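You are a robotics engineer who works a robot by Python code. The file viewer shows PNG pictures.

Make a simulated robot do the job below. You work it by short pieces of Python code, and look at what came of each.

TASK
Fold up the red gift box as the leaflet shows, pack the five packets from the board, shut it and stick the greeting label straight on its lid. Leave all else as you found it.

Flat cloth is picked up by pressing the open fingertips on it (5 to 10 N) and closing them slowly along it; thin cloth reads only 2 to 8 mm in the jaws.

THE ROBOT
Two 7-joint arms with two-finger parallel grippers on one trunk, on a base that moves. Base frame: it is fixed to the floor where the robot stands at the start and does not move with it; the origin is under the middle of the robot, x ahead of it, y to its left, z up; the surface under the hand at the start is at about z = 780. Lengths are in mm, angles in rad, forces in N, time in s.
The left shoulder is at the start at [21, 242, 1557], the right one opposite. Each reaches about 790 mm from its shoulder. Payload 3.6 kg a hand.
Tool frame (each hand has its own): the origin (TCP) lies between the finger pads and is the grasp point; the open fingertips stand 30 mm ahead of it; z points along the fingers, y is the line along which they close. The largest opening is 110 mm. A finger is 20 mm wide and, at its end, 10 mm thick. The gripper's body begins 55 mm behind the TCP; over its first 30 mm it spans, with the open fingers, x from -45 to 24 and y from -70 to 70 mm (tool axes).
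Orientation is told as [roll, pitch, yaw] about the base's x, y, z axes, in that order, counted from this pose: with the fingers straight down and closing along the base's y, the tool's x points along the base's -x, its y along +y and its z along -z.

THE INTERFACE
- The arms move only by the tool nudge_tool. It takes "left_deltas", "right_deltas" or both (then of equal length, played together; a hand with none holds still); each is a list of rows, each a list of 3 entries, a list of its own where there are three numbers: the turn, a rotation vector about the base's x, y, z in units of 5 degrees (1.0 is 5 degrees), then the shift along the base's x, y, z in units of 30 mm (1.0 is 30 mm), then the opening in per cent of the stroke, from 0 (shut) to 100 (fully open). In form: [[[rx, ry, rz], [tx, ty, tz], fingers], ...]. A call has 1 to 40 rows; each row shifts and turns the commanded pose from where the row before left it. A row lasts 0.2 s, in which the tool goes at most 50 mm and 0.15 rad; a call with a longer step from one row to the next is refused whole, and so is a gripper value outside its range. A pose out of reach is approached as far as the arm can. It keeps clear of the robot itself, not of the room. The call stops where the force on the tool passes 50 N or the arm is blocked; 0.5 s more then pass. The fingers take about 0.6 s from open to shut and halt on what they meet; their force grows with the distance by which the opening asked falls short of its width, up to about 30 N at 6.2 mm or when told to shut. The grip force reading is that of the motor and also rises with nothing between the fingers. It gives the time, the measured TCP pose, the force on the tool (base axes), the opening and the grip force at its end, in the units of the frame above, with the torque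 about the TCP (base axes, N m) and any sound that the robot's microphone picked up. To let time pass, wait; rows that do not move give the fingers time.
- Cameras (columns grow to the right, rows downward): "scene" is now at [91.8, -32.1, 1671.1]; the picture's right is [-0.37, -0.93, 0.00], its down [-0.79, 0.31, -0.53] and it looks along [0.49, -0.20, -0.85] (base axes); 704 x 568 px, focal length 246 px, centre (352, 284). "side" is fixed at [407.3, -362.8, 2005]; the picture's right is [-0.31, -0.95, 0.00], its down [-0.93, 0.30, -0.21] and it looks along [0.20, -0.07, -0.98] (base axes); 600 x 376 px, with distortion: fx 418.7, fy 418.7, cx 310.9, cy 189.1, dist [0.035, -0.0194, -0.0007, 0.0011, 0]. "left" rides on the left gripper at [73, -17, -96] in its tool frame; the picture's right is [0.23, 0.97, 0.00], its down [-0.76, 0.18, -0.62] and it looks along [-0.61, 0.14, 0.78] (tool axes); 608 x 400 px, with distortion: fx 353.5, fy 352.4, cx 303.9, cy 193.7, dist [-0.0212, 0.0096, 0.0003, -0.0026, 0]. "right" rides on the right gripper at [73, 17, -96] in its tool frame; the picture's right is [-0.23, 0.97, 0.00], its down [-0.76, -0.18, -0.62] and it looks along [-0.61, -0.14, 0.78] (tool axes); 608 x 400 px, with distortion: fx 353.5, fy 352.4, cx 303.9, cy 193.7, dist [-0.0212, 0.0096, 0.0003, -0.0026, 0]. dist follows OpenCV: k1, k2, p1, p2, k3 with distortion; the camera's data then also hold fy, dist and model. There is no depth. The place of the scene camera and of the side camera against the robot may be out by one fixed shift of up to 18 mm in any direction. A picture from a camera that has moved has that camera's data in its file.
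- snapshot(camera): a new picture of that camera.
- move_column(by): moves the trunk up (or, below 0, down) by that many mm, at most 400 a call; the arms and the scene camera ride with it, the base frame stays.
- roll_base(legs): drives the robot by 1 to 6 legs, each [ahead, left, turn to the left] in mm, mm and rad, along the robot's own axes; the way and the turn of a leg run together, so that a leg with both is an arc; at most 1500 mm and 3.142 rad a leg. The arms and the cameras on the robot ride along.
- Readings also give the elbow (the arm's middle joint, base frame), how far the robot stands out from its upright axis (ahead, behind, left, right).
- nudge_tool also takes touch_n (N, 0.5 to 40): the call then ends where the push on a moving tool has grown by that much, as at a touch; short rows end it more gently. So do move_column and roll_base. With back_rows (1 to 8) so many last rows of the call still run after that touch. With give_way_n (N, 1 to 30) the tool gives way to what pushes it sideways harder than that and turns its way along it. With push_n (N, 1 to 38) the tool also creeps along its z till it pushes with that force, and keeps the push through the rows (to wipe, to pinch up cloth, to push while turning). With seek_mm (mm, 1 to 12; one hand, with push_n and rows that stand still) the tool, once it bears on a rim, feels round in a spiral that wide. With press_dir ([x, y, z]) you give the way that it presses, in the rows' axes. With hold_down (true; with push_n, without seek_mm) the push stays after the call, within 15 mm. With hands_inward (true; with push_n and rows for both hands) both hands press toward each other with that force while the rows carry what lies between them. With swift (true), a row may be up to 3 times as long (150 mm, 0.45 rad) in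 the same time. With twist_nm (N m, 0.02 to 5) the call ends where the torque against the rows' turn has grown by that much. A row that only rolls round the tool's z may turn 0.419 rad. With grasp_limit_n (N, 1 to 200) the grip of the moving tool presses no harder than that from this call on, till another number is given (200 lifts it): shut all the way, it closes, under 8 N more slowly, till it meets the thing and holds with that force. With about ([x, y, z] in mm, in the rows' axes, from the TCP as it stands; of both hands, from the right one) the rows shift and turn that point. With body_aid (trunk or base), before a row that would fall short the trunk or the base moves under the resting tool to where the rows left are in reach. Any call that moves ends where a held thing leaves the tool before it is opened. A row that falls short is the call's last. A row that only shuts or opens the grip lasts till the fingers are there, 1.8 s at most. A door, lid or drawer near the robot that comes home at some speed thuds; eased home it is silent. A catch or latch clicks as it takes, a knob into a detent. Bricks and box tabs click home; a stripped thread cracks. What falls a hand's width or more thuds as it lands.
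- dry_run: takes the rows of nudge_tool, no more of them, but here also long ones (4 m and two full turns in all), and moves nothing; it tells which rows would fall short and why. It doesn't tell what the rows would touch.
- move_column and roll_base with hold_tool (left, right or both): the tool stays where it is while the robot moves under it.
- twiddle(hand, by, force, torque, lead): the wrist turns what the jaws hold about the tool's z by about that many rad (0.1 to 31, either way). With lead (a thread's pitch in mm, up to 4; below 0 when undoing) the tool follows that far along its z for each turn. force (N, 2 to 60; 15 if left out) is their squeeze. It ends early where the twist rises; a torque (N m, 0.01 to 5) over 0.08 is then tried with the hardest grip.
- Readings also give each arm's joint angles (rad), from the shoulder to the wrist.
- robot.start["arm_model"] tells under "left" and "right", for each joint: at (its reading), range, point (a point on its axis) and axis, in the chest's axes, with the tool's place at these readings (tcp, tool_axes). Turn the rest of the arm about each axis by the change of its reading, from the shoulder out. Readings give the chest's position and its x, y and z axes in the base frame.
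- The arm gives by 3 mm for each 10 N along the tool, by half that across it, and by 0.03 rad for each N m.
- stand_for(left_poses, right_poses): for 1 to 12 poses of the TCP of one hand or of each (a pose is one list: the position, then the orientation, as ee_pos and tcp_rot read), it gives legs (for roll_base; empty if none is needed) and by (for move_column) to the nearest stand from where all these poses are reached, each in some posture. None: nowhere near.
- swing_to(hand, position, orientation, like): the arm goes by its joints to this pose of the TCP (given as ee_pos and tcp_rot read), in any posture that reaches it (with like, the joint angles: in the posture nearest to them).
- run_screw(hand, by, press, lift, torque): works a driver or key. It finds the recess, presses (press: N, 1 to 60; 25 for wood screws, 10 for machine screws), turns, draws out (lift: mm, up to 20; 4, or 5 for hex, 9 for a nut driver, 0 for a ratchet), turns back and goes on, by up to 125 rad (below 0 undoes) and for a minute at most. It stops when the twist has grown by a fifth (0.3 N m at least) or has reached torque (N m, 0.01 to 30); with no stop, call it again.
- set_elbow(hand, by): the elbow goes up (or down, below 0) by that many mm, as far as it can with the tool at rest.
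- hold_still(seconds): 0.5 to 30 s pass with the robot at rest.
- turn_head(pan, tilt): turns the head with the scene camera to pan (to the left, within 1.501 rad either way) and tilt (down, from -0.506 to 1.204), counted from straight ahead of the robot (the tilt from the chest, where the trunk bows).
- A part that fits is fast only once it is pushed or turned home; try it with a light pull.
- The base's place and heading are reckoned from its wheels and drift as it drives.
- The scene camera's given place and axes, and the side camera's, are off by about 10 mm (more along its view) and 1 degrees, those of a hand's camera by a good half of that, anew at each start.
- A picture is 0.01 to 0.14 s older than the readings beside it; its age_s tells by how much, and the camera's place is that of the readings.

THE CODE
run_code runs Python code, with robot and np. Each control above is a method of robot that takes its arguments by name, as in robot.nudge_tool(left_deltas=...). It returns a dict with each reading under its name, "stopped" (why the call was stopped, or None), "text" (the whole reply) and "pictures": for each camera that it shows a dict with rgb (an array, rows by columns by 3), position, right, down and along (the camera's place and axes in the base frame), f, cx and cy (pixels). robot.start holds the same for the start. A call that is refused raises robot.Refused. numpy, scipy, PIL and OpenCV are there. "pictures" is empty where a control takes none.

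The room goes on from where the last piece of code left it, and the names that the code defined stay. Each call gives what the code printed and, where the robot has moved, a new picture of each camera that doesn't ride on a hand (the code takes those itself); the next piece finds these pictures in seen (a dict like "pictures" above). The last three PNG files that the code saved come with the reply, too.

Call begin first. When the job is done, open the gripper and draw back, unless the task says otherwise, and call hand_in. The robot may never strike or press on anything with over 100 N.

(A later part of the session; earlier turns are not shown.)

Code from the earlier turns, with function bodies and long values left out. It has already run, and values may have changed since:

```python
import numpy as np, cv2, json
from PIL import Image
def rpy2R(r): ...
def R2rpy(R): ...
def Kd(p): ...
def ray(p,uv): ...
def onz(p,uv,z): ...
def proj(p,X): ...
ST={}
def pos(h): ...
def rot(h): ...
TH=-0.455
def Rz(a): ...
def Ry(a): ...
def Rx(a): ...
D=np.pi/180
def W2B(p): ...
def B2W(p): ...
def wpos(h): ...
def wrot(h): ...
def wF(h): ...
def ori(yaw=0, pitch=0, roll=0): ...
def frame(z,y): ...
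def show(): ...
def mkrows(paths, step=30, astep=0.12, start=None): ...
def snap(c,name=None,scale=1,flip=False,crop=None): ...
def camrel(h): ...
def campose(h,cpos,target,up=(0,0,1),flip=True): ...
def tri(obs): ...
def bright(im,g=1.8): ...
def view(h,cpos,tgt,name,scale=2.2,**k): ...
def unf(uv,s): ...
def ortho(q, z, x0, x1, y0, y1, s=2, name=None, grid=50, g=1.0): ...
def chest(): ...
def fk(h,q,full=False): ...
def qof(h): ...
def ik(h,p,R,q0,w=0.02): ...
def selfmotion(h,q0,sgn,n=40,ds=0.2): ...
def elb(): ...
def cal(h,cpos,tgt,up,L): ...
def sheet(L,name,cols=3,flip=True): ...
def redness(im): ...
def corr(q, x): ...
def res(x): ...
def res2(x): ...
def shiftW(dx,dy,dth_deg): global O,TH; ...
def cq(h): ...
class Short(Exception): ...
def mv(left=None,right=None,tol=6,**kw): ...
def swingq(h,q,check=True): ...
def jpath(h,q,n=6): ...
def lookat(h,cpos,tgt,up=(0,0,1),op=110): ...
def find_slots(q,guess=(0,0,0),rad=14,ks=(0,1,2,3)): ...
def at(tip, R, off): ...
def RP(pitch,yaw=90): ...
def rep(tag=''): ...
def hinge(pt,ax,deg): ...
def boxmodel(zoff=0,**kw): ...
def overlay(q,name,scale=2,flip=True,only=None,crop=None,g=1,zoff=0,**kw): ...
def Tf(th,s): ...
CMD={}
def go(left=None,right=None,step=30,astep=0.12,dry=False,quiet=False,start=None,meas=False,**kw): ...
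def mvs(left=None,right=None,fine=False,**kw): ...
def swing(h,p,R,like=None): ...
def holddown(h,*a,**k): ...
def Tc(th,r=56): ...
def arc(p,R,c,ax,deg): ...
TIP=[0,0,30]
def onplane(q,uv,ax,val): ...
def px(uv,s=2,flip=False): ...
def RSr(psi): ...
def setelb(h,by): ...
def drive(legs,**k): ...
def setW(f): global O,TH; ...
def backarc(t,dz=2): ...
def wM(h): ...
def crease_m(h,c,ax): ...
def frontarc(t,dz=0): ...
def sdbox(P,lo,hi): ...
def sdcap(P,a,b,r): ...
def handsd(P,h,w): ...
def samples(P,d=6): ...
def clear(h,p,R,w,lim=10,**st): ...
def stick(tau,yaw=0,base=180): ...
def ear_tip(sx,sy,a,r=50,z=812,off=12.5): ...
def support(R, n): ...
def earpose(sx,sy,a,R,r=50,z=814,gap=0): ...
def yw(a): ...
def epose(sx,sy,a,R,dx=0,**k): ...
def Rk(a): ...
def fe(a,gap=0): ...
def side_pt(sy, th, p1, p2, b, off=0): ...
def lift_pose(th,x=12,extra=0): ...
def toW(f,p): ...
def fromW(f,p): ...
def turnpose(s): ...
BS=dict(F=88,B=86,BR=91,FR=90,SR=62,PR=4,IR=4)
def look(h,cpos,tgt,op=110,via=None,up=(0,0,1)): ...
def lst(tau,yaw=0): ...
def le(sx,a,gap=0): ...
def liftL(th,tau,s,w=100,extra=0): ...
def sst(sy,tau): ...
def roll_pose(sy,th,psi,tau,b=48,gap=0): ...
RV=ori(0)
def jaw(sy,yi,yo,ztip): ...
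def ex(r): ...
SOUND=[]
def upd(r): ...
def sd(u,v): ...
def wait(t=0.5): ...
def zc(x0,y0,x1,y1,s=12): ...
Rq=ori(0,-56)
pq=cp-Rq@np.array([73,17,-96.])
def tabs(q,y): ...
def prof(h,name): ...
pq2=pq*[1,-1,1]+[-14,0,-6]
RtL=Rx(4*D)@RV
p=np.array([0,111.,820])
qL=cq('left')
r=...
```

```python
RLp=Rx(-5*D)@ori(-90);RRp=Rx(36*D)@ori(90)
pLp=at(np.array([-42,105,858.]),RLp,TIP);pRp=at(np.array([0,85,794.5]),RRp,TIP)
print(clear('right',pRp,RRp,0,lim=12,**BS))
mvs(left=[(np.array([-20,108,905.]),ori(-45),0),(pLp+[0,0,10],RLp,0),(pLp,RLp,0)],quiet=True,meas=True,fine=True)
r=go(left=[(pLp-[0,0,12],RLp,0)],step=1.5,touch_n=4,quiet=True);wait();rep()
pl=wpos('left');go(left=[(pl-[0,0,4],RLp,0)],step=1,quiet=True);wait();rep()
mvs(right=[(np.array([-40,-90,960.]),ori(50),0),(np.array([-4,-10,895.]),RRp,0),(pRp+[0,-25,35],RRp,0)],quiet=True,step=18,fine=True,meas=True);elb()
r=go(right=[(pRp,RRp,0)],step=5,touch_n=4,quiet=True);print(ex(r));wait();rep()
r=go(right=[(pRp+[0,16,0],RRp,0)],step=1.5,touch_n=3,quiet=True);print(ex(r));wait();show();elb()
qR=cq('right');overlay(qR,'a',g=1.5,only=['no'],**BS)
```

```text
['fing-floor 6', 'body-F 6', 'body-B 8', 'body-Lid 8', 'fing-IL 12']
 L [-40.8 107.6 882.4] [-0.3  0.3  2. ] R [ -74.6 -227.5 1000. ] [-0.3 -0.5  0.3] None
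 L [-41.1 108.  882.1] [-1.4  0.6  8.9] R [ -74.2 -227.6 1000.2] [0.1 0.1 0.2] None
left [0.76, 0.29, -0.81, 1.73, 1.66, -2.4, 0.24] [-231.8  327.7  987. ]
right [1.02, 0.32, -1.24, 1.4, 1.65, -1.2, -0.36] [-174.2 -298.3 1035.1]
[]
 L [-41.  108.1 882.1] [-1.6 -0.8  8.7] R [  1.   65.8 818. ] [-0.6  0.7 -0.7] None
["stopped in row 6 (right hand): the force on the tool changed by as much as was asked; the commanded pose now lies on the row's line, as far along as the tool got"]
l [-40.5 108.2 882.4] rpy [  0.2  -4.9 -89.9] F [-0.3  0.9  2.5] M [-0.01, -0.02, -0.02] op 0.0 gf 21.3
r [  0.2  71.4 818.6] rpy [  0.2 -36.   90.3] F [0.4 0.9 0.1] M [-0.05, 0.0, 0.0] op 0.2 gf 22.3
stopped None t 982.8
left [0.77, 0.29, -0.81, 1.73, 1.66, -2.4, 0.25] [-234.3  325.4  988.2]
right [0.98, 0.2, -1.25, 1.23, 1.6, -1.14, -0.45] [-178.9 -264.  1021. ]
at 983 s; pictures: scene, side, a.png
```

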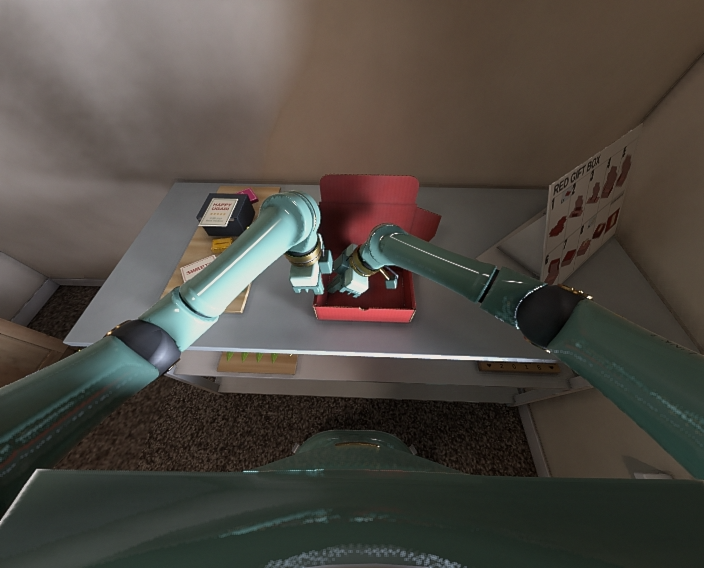

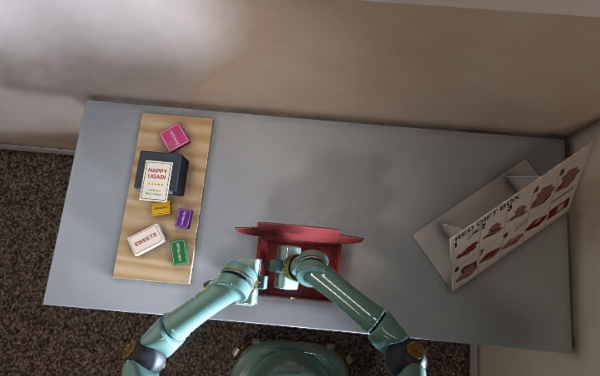

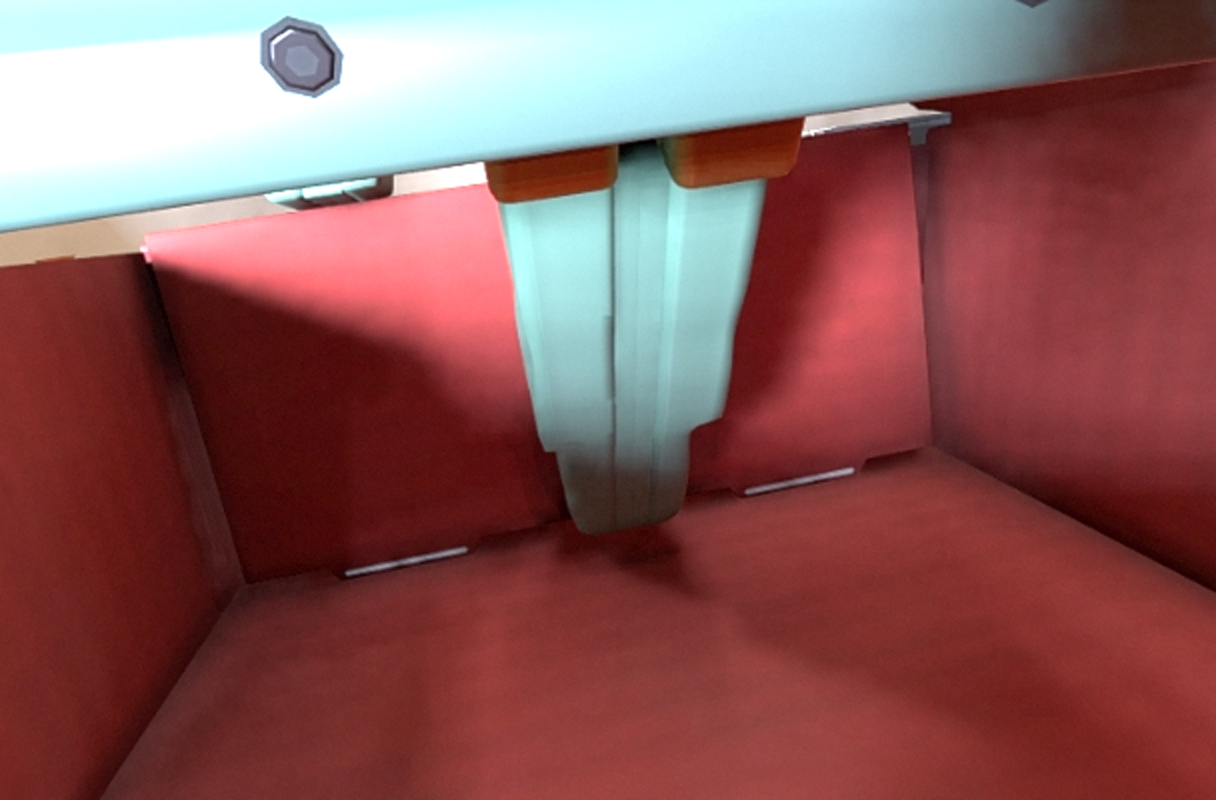

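```python
overlay(qR,'a',g=1.5,**BS)
for uv in((347,574),(467,550),(746,492),(853,470)): print(B2W(onz(qR,px(uv,2,True),784.5)))
for uv in((146,236),(909,124)): 
    o,v=ray(qR,px(uv,2,True));o=B2W(o);v=Rz(-TH)@v
    for x in(-74.5,74.5):
        t=(x-o[0])/v[0]
        if t>0: print('top',o+t*v)
for uv in((247,582),(932,445)): 
    o,v=ray(qR,px(uv,2,True));o=B2W(o);v=Rz(-TH)@v
    print('bot',o+v*(786.5-o[2])/v[2])
```

```text
[-55.8  94.9 784.5]
[-31.9  94.6 784.5]
[ 27.   94.9 784.5]
[ 51.   94.8 784.5]
top [-74.5  99.3 853.3]
top [ 74.5 108.7 853.4]
bot [-75.1  96.2 786.5]
bot [ 69.5  94.8 786.5]
at 983 s; pictures: a.png
```

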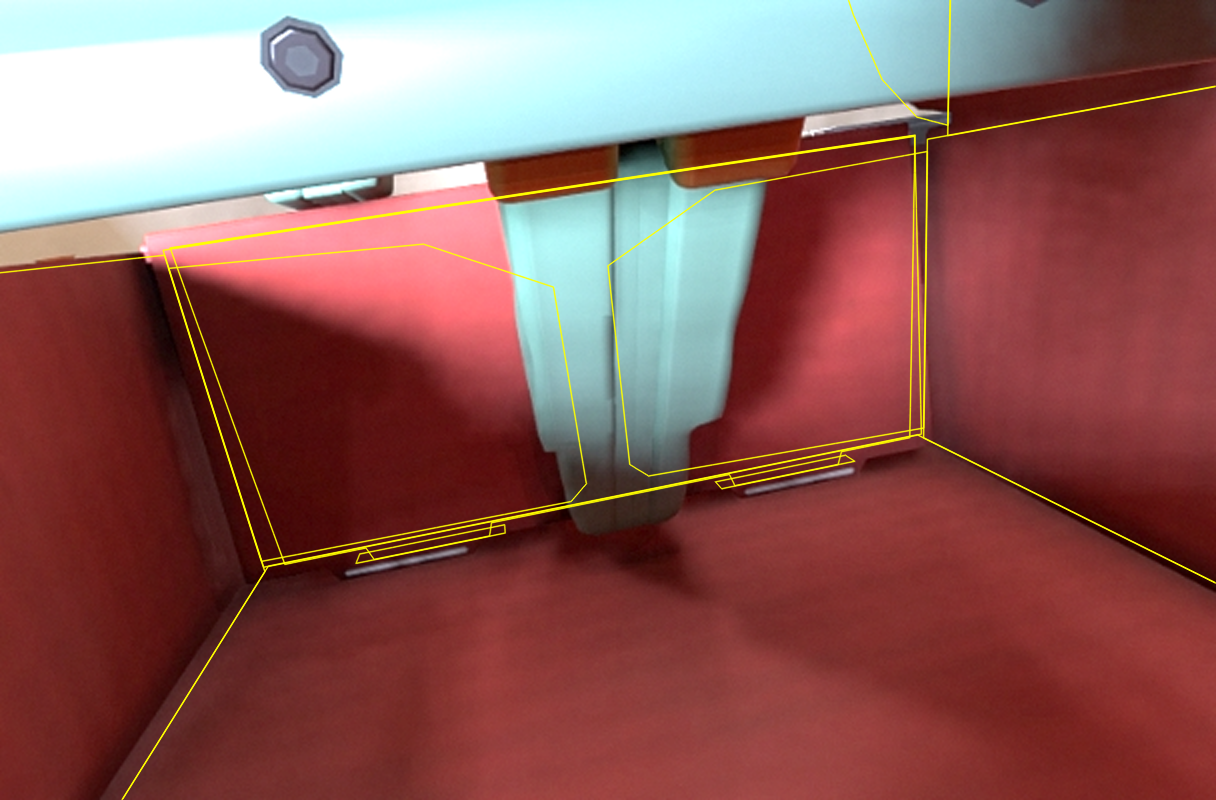

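```python
RVg=Rx(-50*D)@ori(0);wv=11
def vpose(yB,zA):
    # B: outer pad tip corner, A: inner pad tip corner
    ya=RVg[:,1];mid=np.array([0,yB-ya[1]*wv/2,zA+ya[2]*wv/2]);return at(mid,RVg,TIP),RVg,wv
print(vpose(115.5,856)[0],RVg[:,1])
pl=wpos('left');pr=wpos('right')
mvs(right=[(pr+[0,-3,0],RRp,0)],left=[(pl+[0,5,25],RLp,0)],quiet=True,meas=True,step=10)
mvs(left=[(np.array([-30,150,920.]),Rx(-25*D)@ori(-40),wv),vpose(130,875),vpose(122,859)],quiet=True,fine=True,step=20);show();elb()
qL=cq('left');overlay(qL,'a',g=1.2,only=['no'],**BS);overlay(qL,'b',g=1.2,**BS)
```

```text
[  0.  134.9 871.1] [ 0.   0.6 -0.8]
l [ -0.3 144.1 873.6] rpy [-50.    0.    0.4] F [ 0.4  0.5 -1.2] M [0.0, -0.04, 0.0] op 11.0 gf 0.1
r [  1.2  69.4 818.2] rpy [ -0.3 -36.1  90.1] F [0.5 0.8 0.1] M [-0.01, 0.0, -0.02] op 0.2 gf 22.1
stopped None t 989.4
left [0.56, 0.36, -0.36, 1.47, 1.87, -1.79, 0.9] [-280.5  356.2  959.2]
right [0.97, 0.22, -1.25, 1.25, 1.58, -1.13, -0.44] [-180.4 -265.8 1018.9]
at 989 s; pictures: scene, side, a.png, b.png
```

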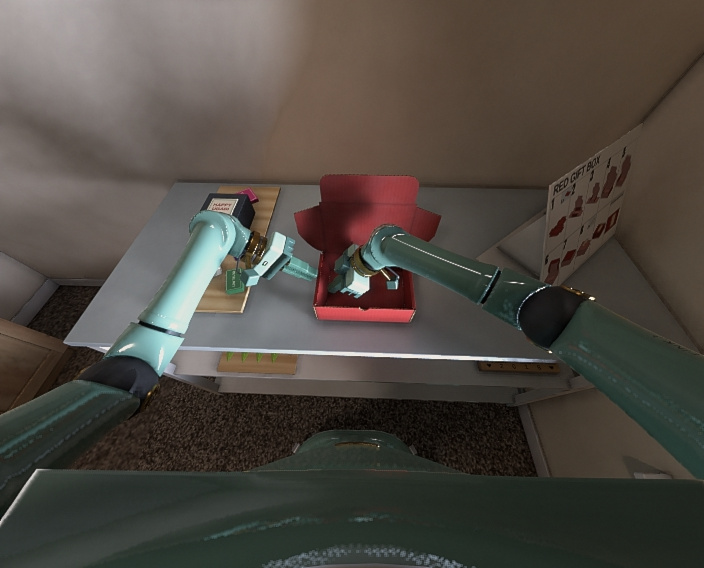

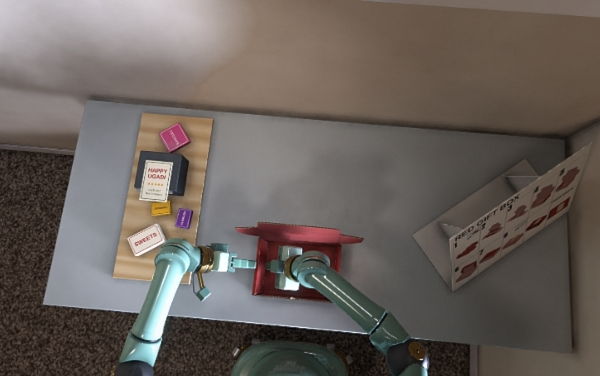

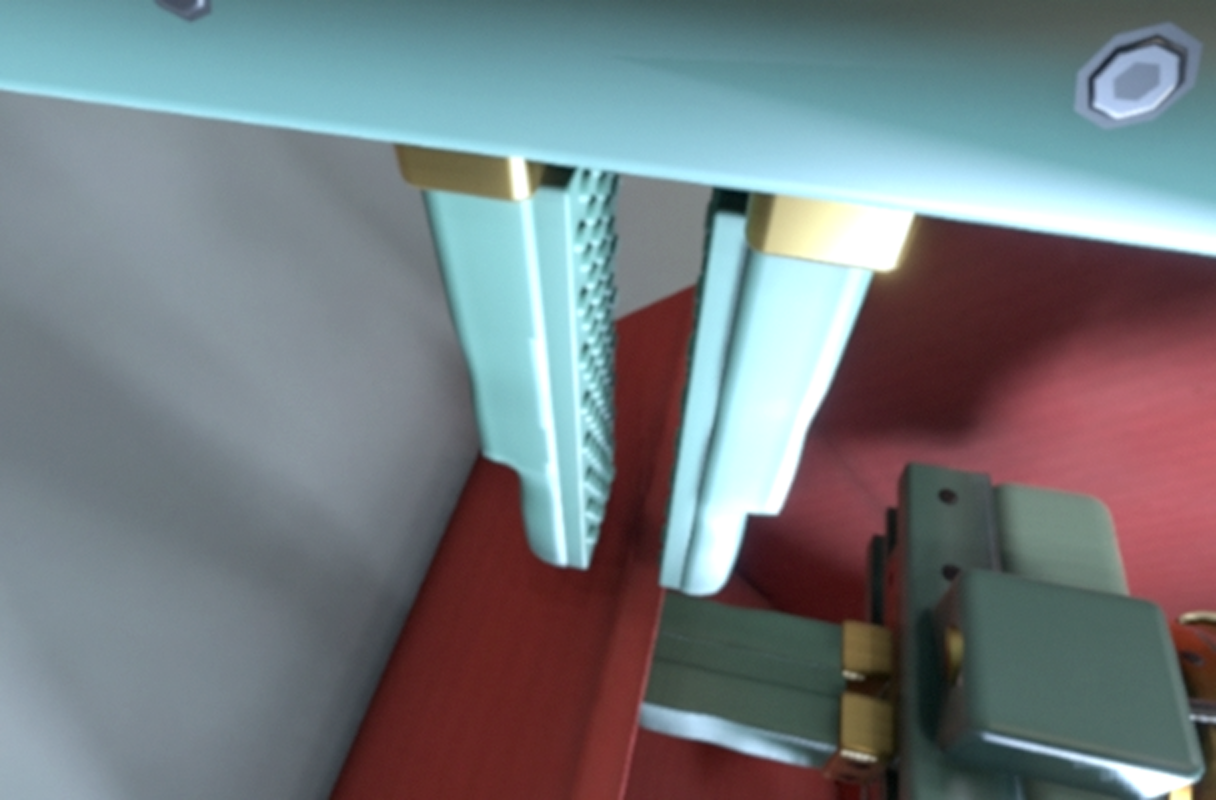

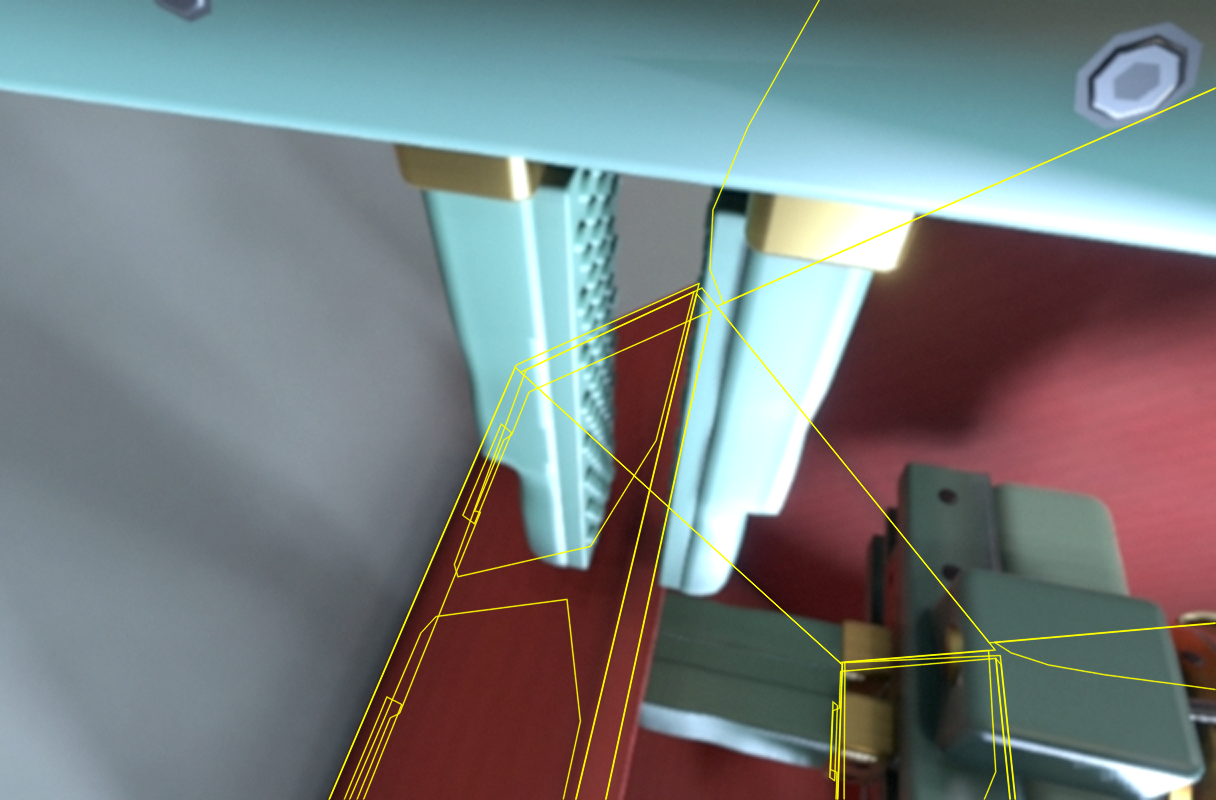

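```python
mvs(left=[vpose(115,856)],quiet=True,meas=True,step=3,fine=True);rep()
r=go(left=[vpose(115,848)],step=1,touch_n=2.5,quiet=True);wait();rep()
pl=wpos('left');print('A z',(pl+30*RVg[:,2]-RVg[:,1]*wv/2),'B',(pl+30*RVg[:,2]+RVg[:,1]*wv/2))
qL=cq('left');overlay(qL,'a',g=1.2,only=['no'],**BS)
pr=wpos('right');ims=[]
def mF(r,h): return np.round(Rz(-TH)@np.array(r[h+'_mean force']),1)
n0=len(SOUND)
for k,dy in enumerate(np.arange(3,17,1.5)):
    go(right=[(pr+[0,dy,0],RRp,0)],step=1,quiet=True,meas=(k==0));r=wait()
    print(dy,wpos('left'),mF(r,'left'),wpos('right'),mF(r,'right'))
    if len(SOUND)>n0 or abs(mF(r,'right')[1])>16: break
qR=cq('right');overlay(qR,'b',g=1.5,only=['no'],**BS)
```

```text
L [ -1.8 133.5 872.9] [ 0.2 -0.4 -0.6] R [  1.1  69.5 818.3] [-0.8  0.2  0.1] None
 L [ -0.1 135.2 866.3] [1.6 0.1 1.5] R [  1.1  69.5 818.2] [ 0.2 -0.1 -0.4] None
A z [ -0.1 108.7 851.2] B [ -0.1 115.8 842.8]
3.0 [  0.1 134.5 866.7] [0.8 1.3 2.1] [  0.6  70.4 818.7] [-0.7 -2.1 -0.5]
4.5 [  0.2 134.7 866.8] [0.7 1.5 2.2] [  0.6  71.7 818.7] [-1.  -3.7  0.9]
6.0 [  0.1 134.9 866.9] [0.1 2.7 2.8] [  1.1  73.4 819.5] [ 0.4 -4.8  0.3]
7.5 [ -1.  135.7 867.1] [-0.9  3.9  2.5] [  1.3  72.5 819.1] [ 0.2 -5.9  0.5]
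9.0 [ -0.9 135.9 867.1] [-0.6  4.8  2.6] [  1.4  73.  819. ] [ 0.2 -6.8  1.2]
10.5 [ -1.  135.5 867.2] [-0.2  4.4  1.9] [  0.3  77.2 819.5] [ 0.  -4.4  0.6]
12.0 [ -0.9 135.5 867.2] [-0.7  4.3  2.3] [  1.4  78.9 818.4] [-0.2 -4.3  0.1]
13.5 [ -0.9 135.6 867.2] [-0.6  3.8  2.6] [  1.2  79.9 820.3] [ 0.3 -4.8  0.3]
15.0 [ -0.9 135.6 867.2] [0.1 4.5 2.5] [  0.8  79.1 819.1] [ 0.3 -5.4  0.1]
16.5 [ -2.3 135.3 867.3] [0.4 6.6 2. ] [  0.5  82.6 818.5] [ 0.4 -6.8 -0.4]
at 1007 s; pictures: scene, side, a.png, b.png
```

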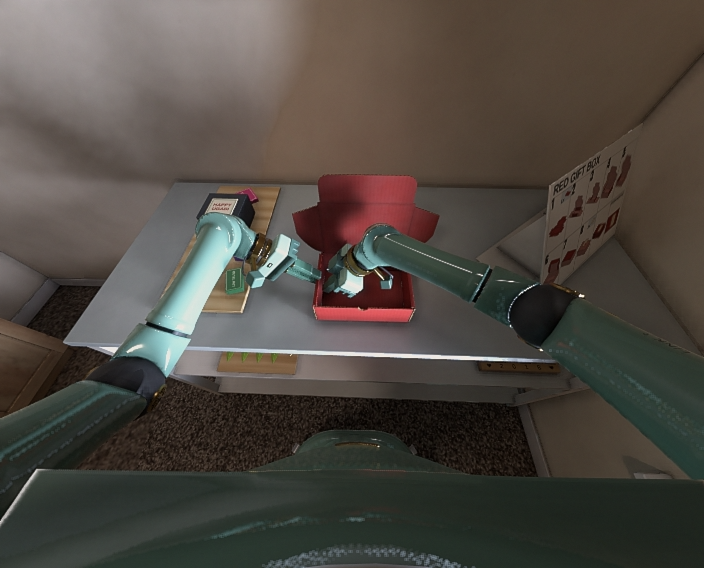

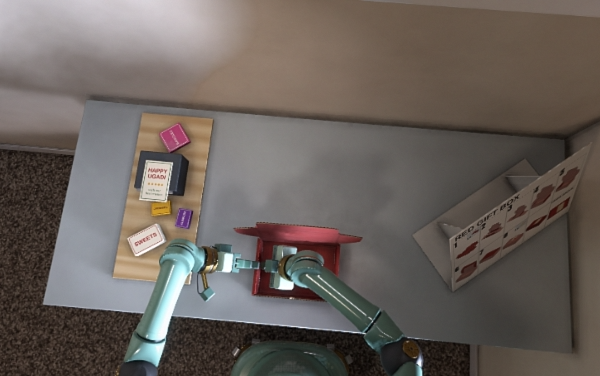

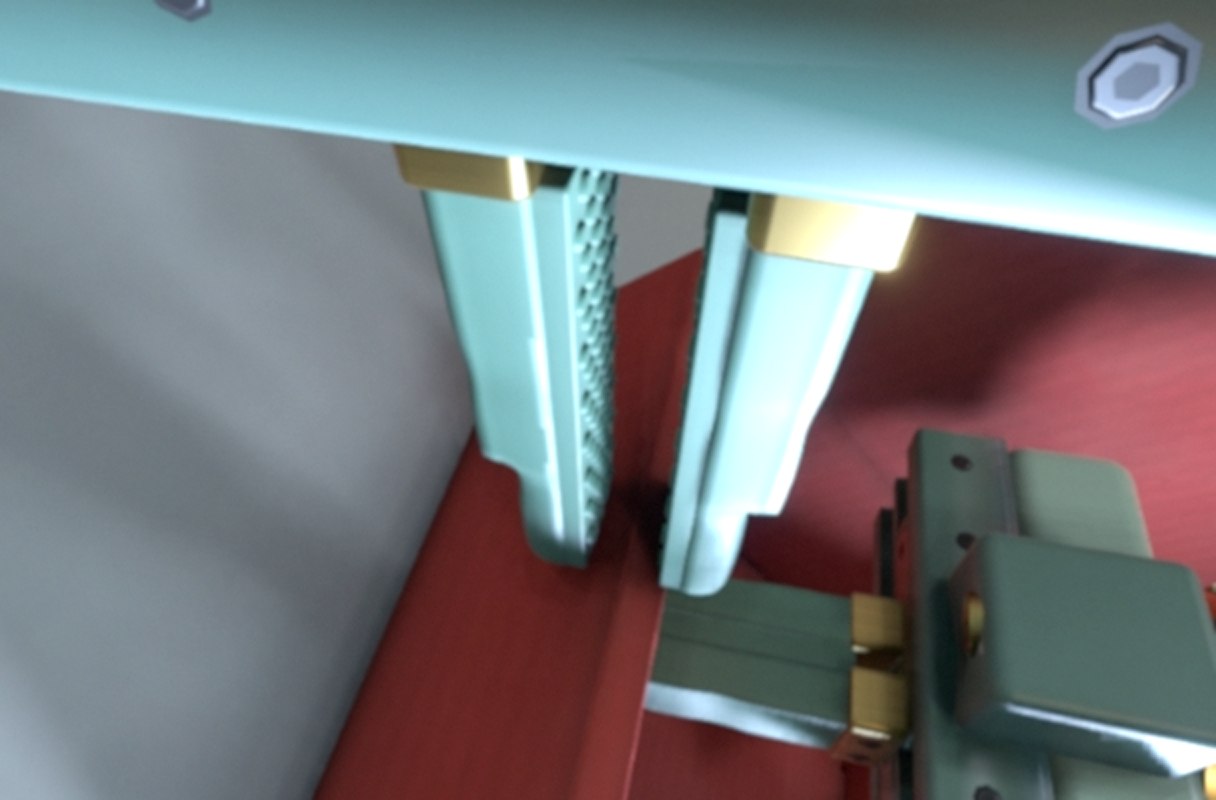

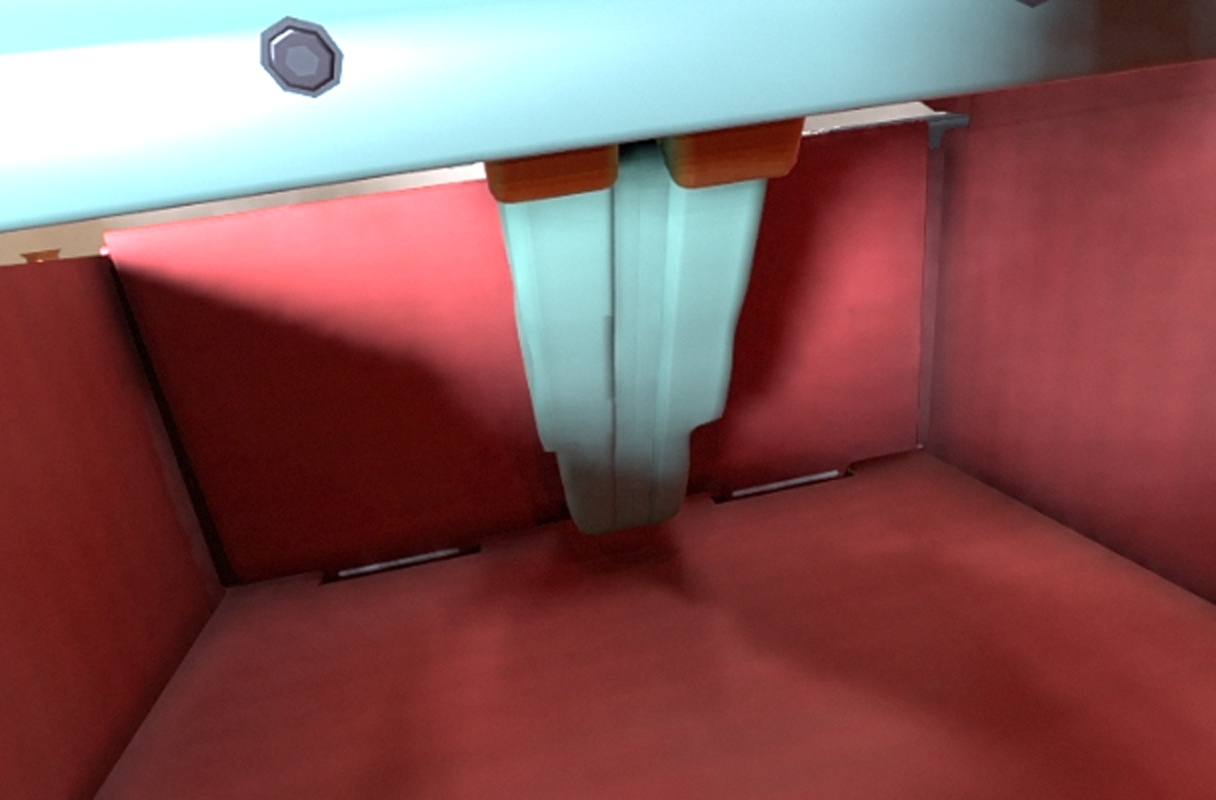

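```python
pl=CMD['left'][0] if 'left' in CMD else None
pl=wpos('left')
for k,dz in enumerate((1.5,3,4.5,6,8,10)):
    go(left=[(pl+[0,-1,-dz],RVg,wv)],step=1,quiet=True,meas=(k==0));r=wait()
    print(dz,wpos('left'),mF(r,'left'),wpos('right'),mF(r,'right'))
    if mF(r,'left')[2]>18: break
qR=cq('right');overlay(qR,'b',g=1.5,only=['no'],**BS)
```

```text
1.5 [ -2.1 135.2 867.1] [-2.3  9.8  7. ] [  0.1  82.7 818.7] [ 0.2 -8.1  0.3]
3 [  0.7 135.4 867.9] [-2.3  8.2  8.5] [  0.   82.7 818.8] [ 0.1 -7.2  0. ]
4.5 [  0.9 135.3 867.6] [-3.1 10.  10.8] [ -0.3  82.9 818.8] [ 0.2 -7.9  0.3]
6 [  0.5 135.5 866. ] [-0.9 10.  13.8] [ -0.3  82.9 818.7] [ 0.  -7.   0.4]
8 [  1.3 136.1 865.4] [-1.7  8.  16.1] [ -0.4  82.8 818.7] [ 0.3 -6.7 -0.4]
>>> heard: click, click
10 [  1.3 136.2 865. ] [-1.7  8.4 17.4] [ -0.5  82.9 818.9] [ 0.  -7.  -0.2]
at 1013 s; pictures: scene, side, b.png
```

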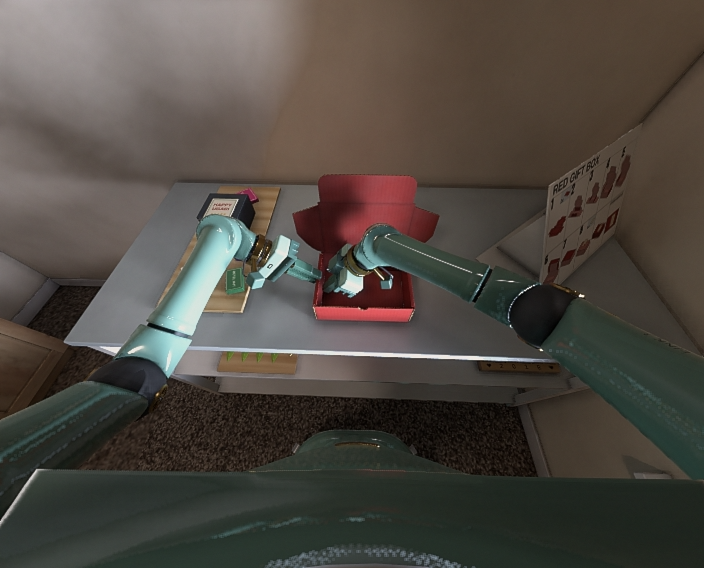

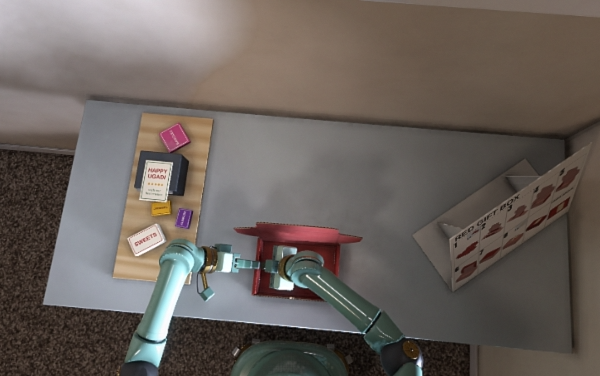

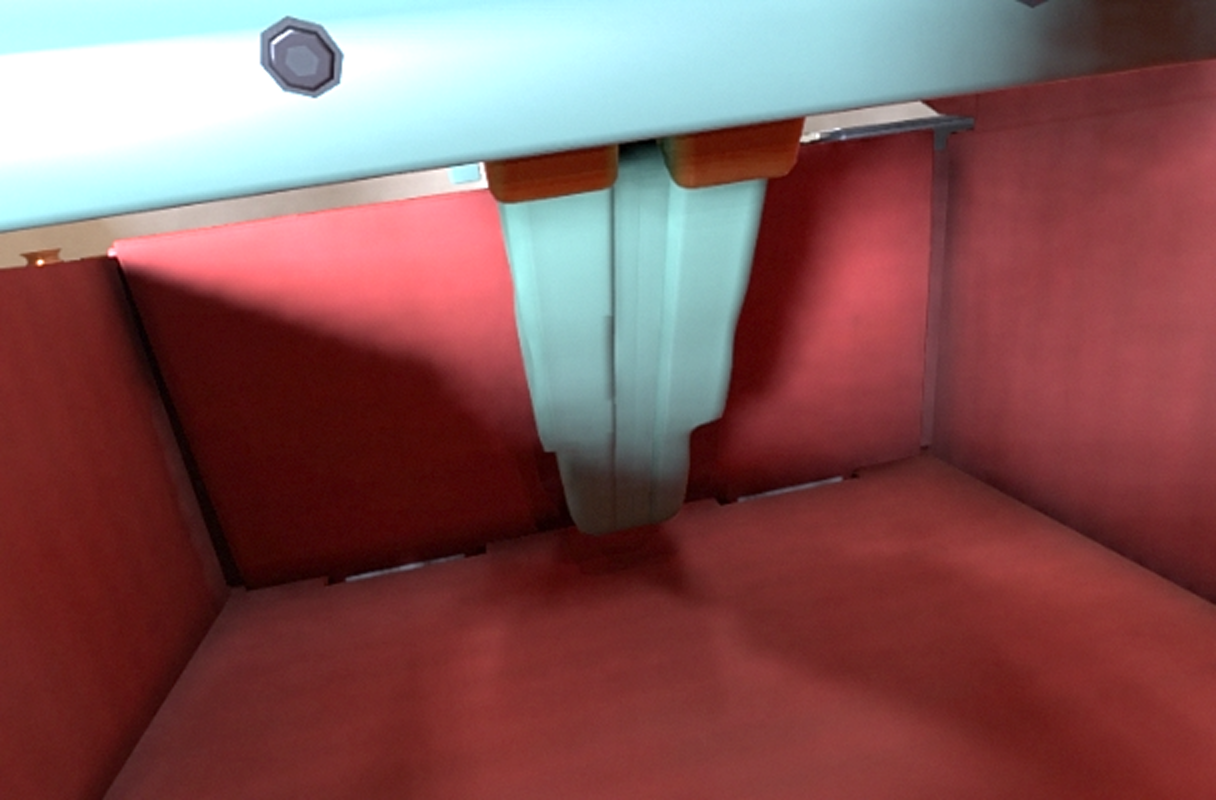

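```python
ims=[tabs(cq('right'),106)]
for dz in(12,14):
    go(left=[(pl+[0,-1,-dz],RVg,wv)],step=1,quiet=True);r=wait();print(dz,wpos('left'),mF(r,'left'))
ims.append(tabs(cq('right'),106))
pr=wpos('right')
go(right=[(pr+[0,-5,0],RRp,0)],step=1,quiet=True,meas=True);r=wait();print(wpos('left'),mF(r,'left'),wpos('right'),mF(r,'right'))
ims.append(tabs(cq('right'),106))
go(left=[(pl+[0,0,-3],RVg,wv),(pl+[0,3,8],RVg,wv)],step=1.5,quiet=True);r=wait(2);print(wpos('left'),mF(r,'left'))
ims.append(tabs(cq('right'),106))
Image.fromarray(np.vstack(ims)).save('a.png')
qR=cq('right');overlay(qR,'b',g=1.5,only=['no'],**BS)
```

```text
12 [  0.4 134.7 864.5] [-2.3  8.9 22. ]
14 [  0.4 134.7 864.4] [-3.5  8.6 27.6]
[  0.4 134.6 864.3] [-3.   7.5 27.2] [  0.7  78.9 817.8] [-0.3 -0.5 -0.1]
[  1.5 135.5 875. ] [ 0.1  0.1 -0.1]
at 1024 s; pictures: scene, side, a.png, b.png
```

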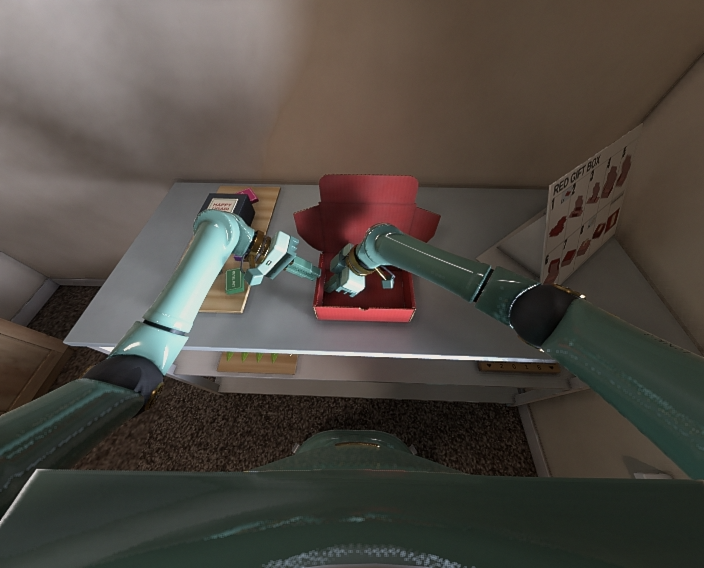

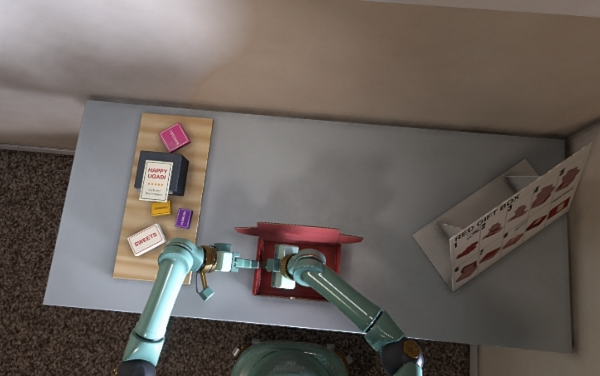

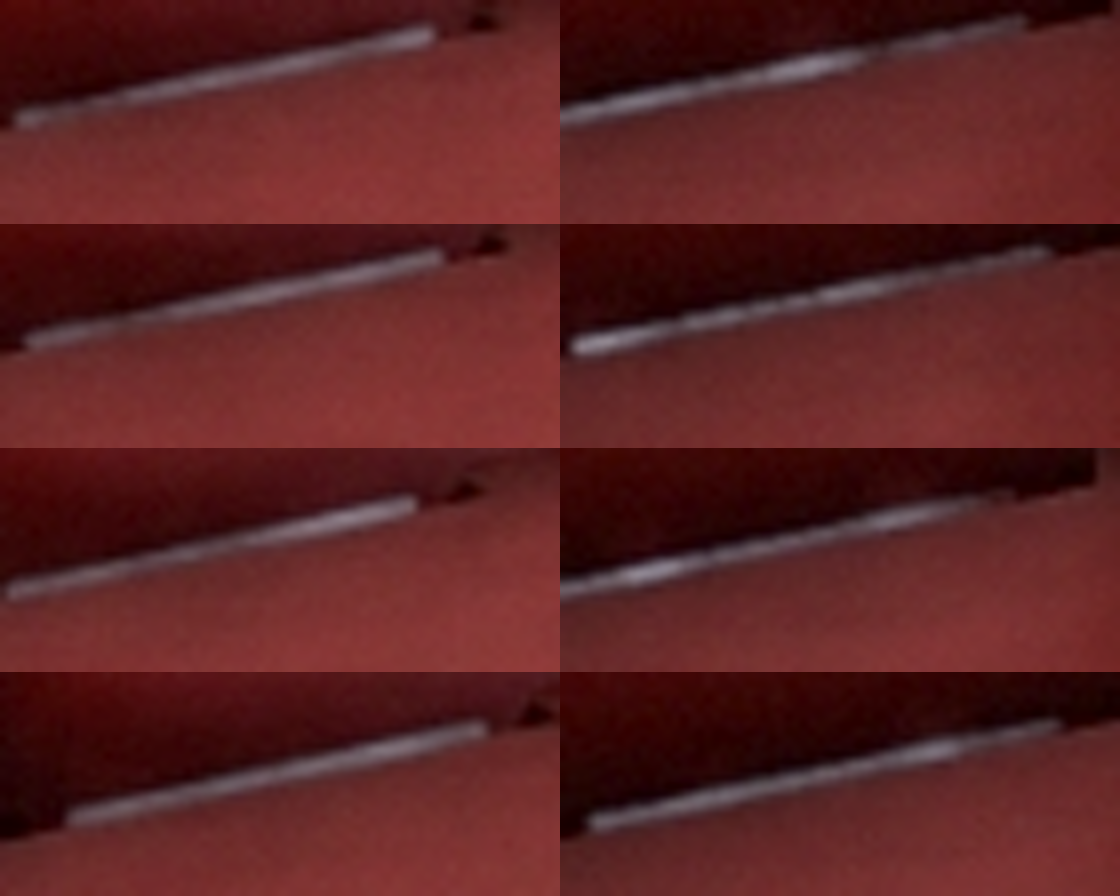

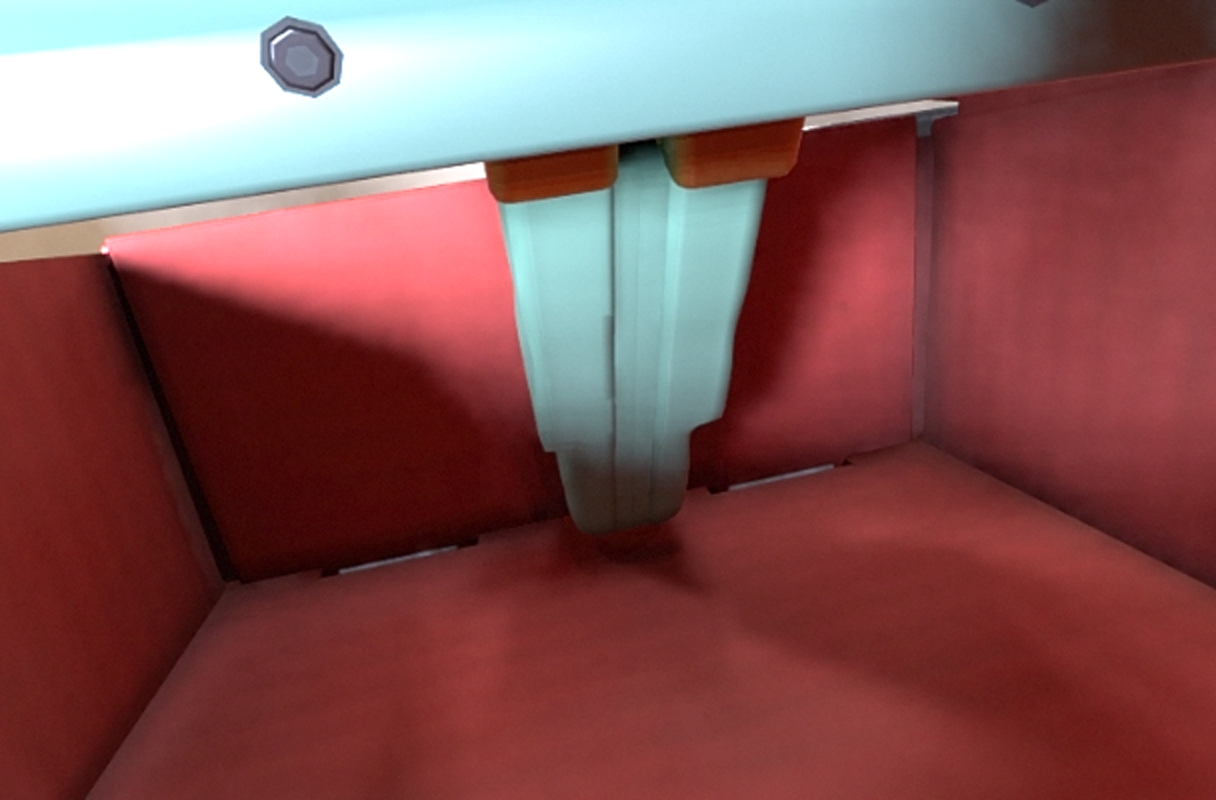

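```python
pr=wpos('right');pl=wpos('left')
mvs(right=[(pr+[0,-12,10],RRp,0),(pr+[0,-30,80],RRp,0),(np.array([-40,-90,960.]),ori(50),0),(np.array([-60,-150,960.]),ori(0,-20),60)],left=[(pl+[0,10,20],RVg,wv),(pl+[-20,10,60],RVg,wv),(np.array([-60,150,960.]),ori(0,-20),60),(np.array([-60,150,960.]),ori(0,-20),60)],quiet=True,meas=True,step=20)
pq2=pq*[1,-1,1]+[-14,0,-6];pq1=pq+[-14,0,-6]
mvs(left=[(pq2+[0,0,50],Rq,110),(pq2,Rq,110)],right=[(pq1+[0,0,50],Rq,110),(pq1,Rq,110)],meas=True,quiet=True,fine=True)
qL=prof('left','b');qR=prof('right','c')
a=overlay(qL,None,g=1.2,scale=1.5,**BS);b=overlay(qR,None,g=1.2,scale=1.5,**BS);Image.fromarray(np.hstack([a,b])).save('a.png')
```

```text
[244.7  60.2]
[335.4 110.1]
at 1034 s; pictures: scene, side, b.png, c.png, a.png
```

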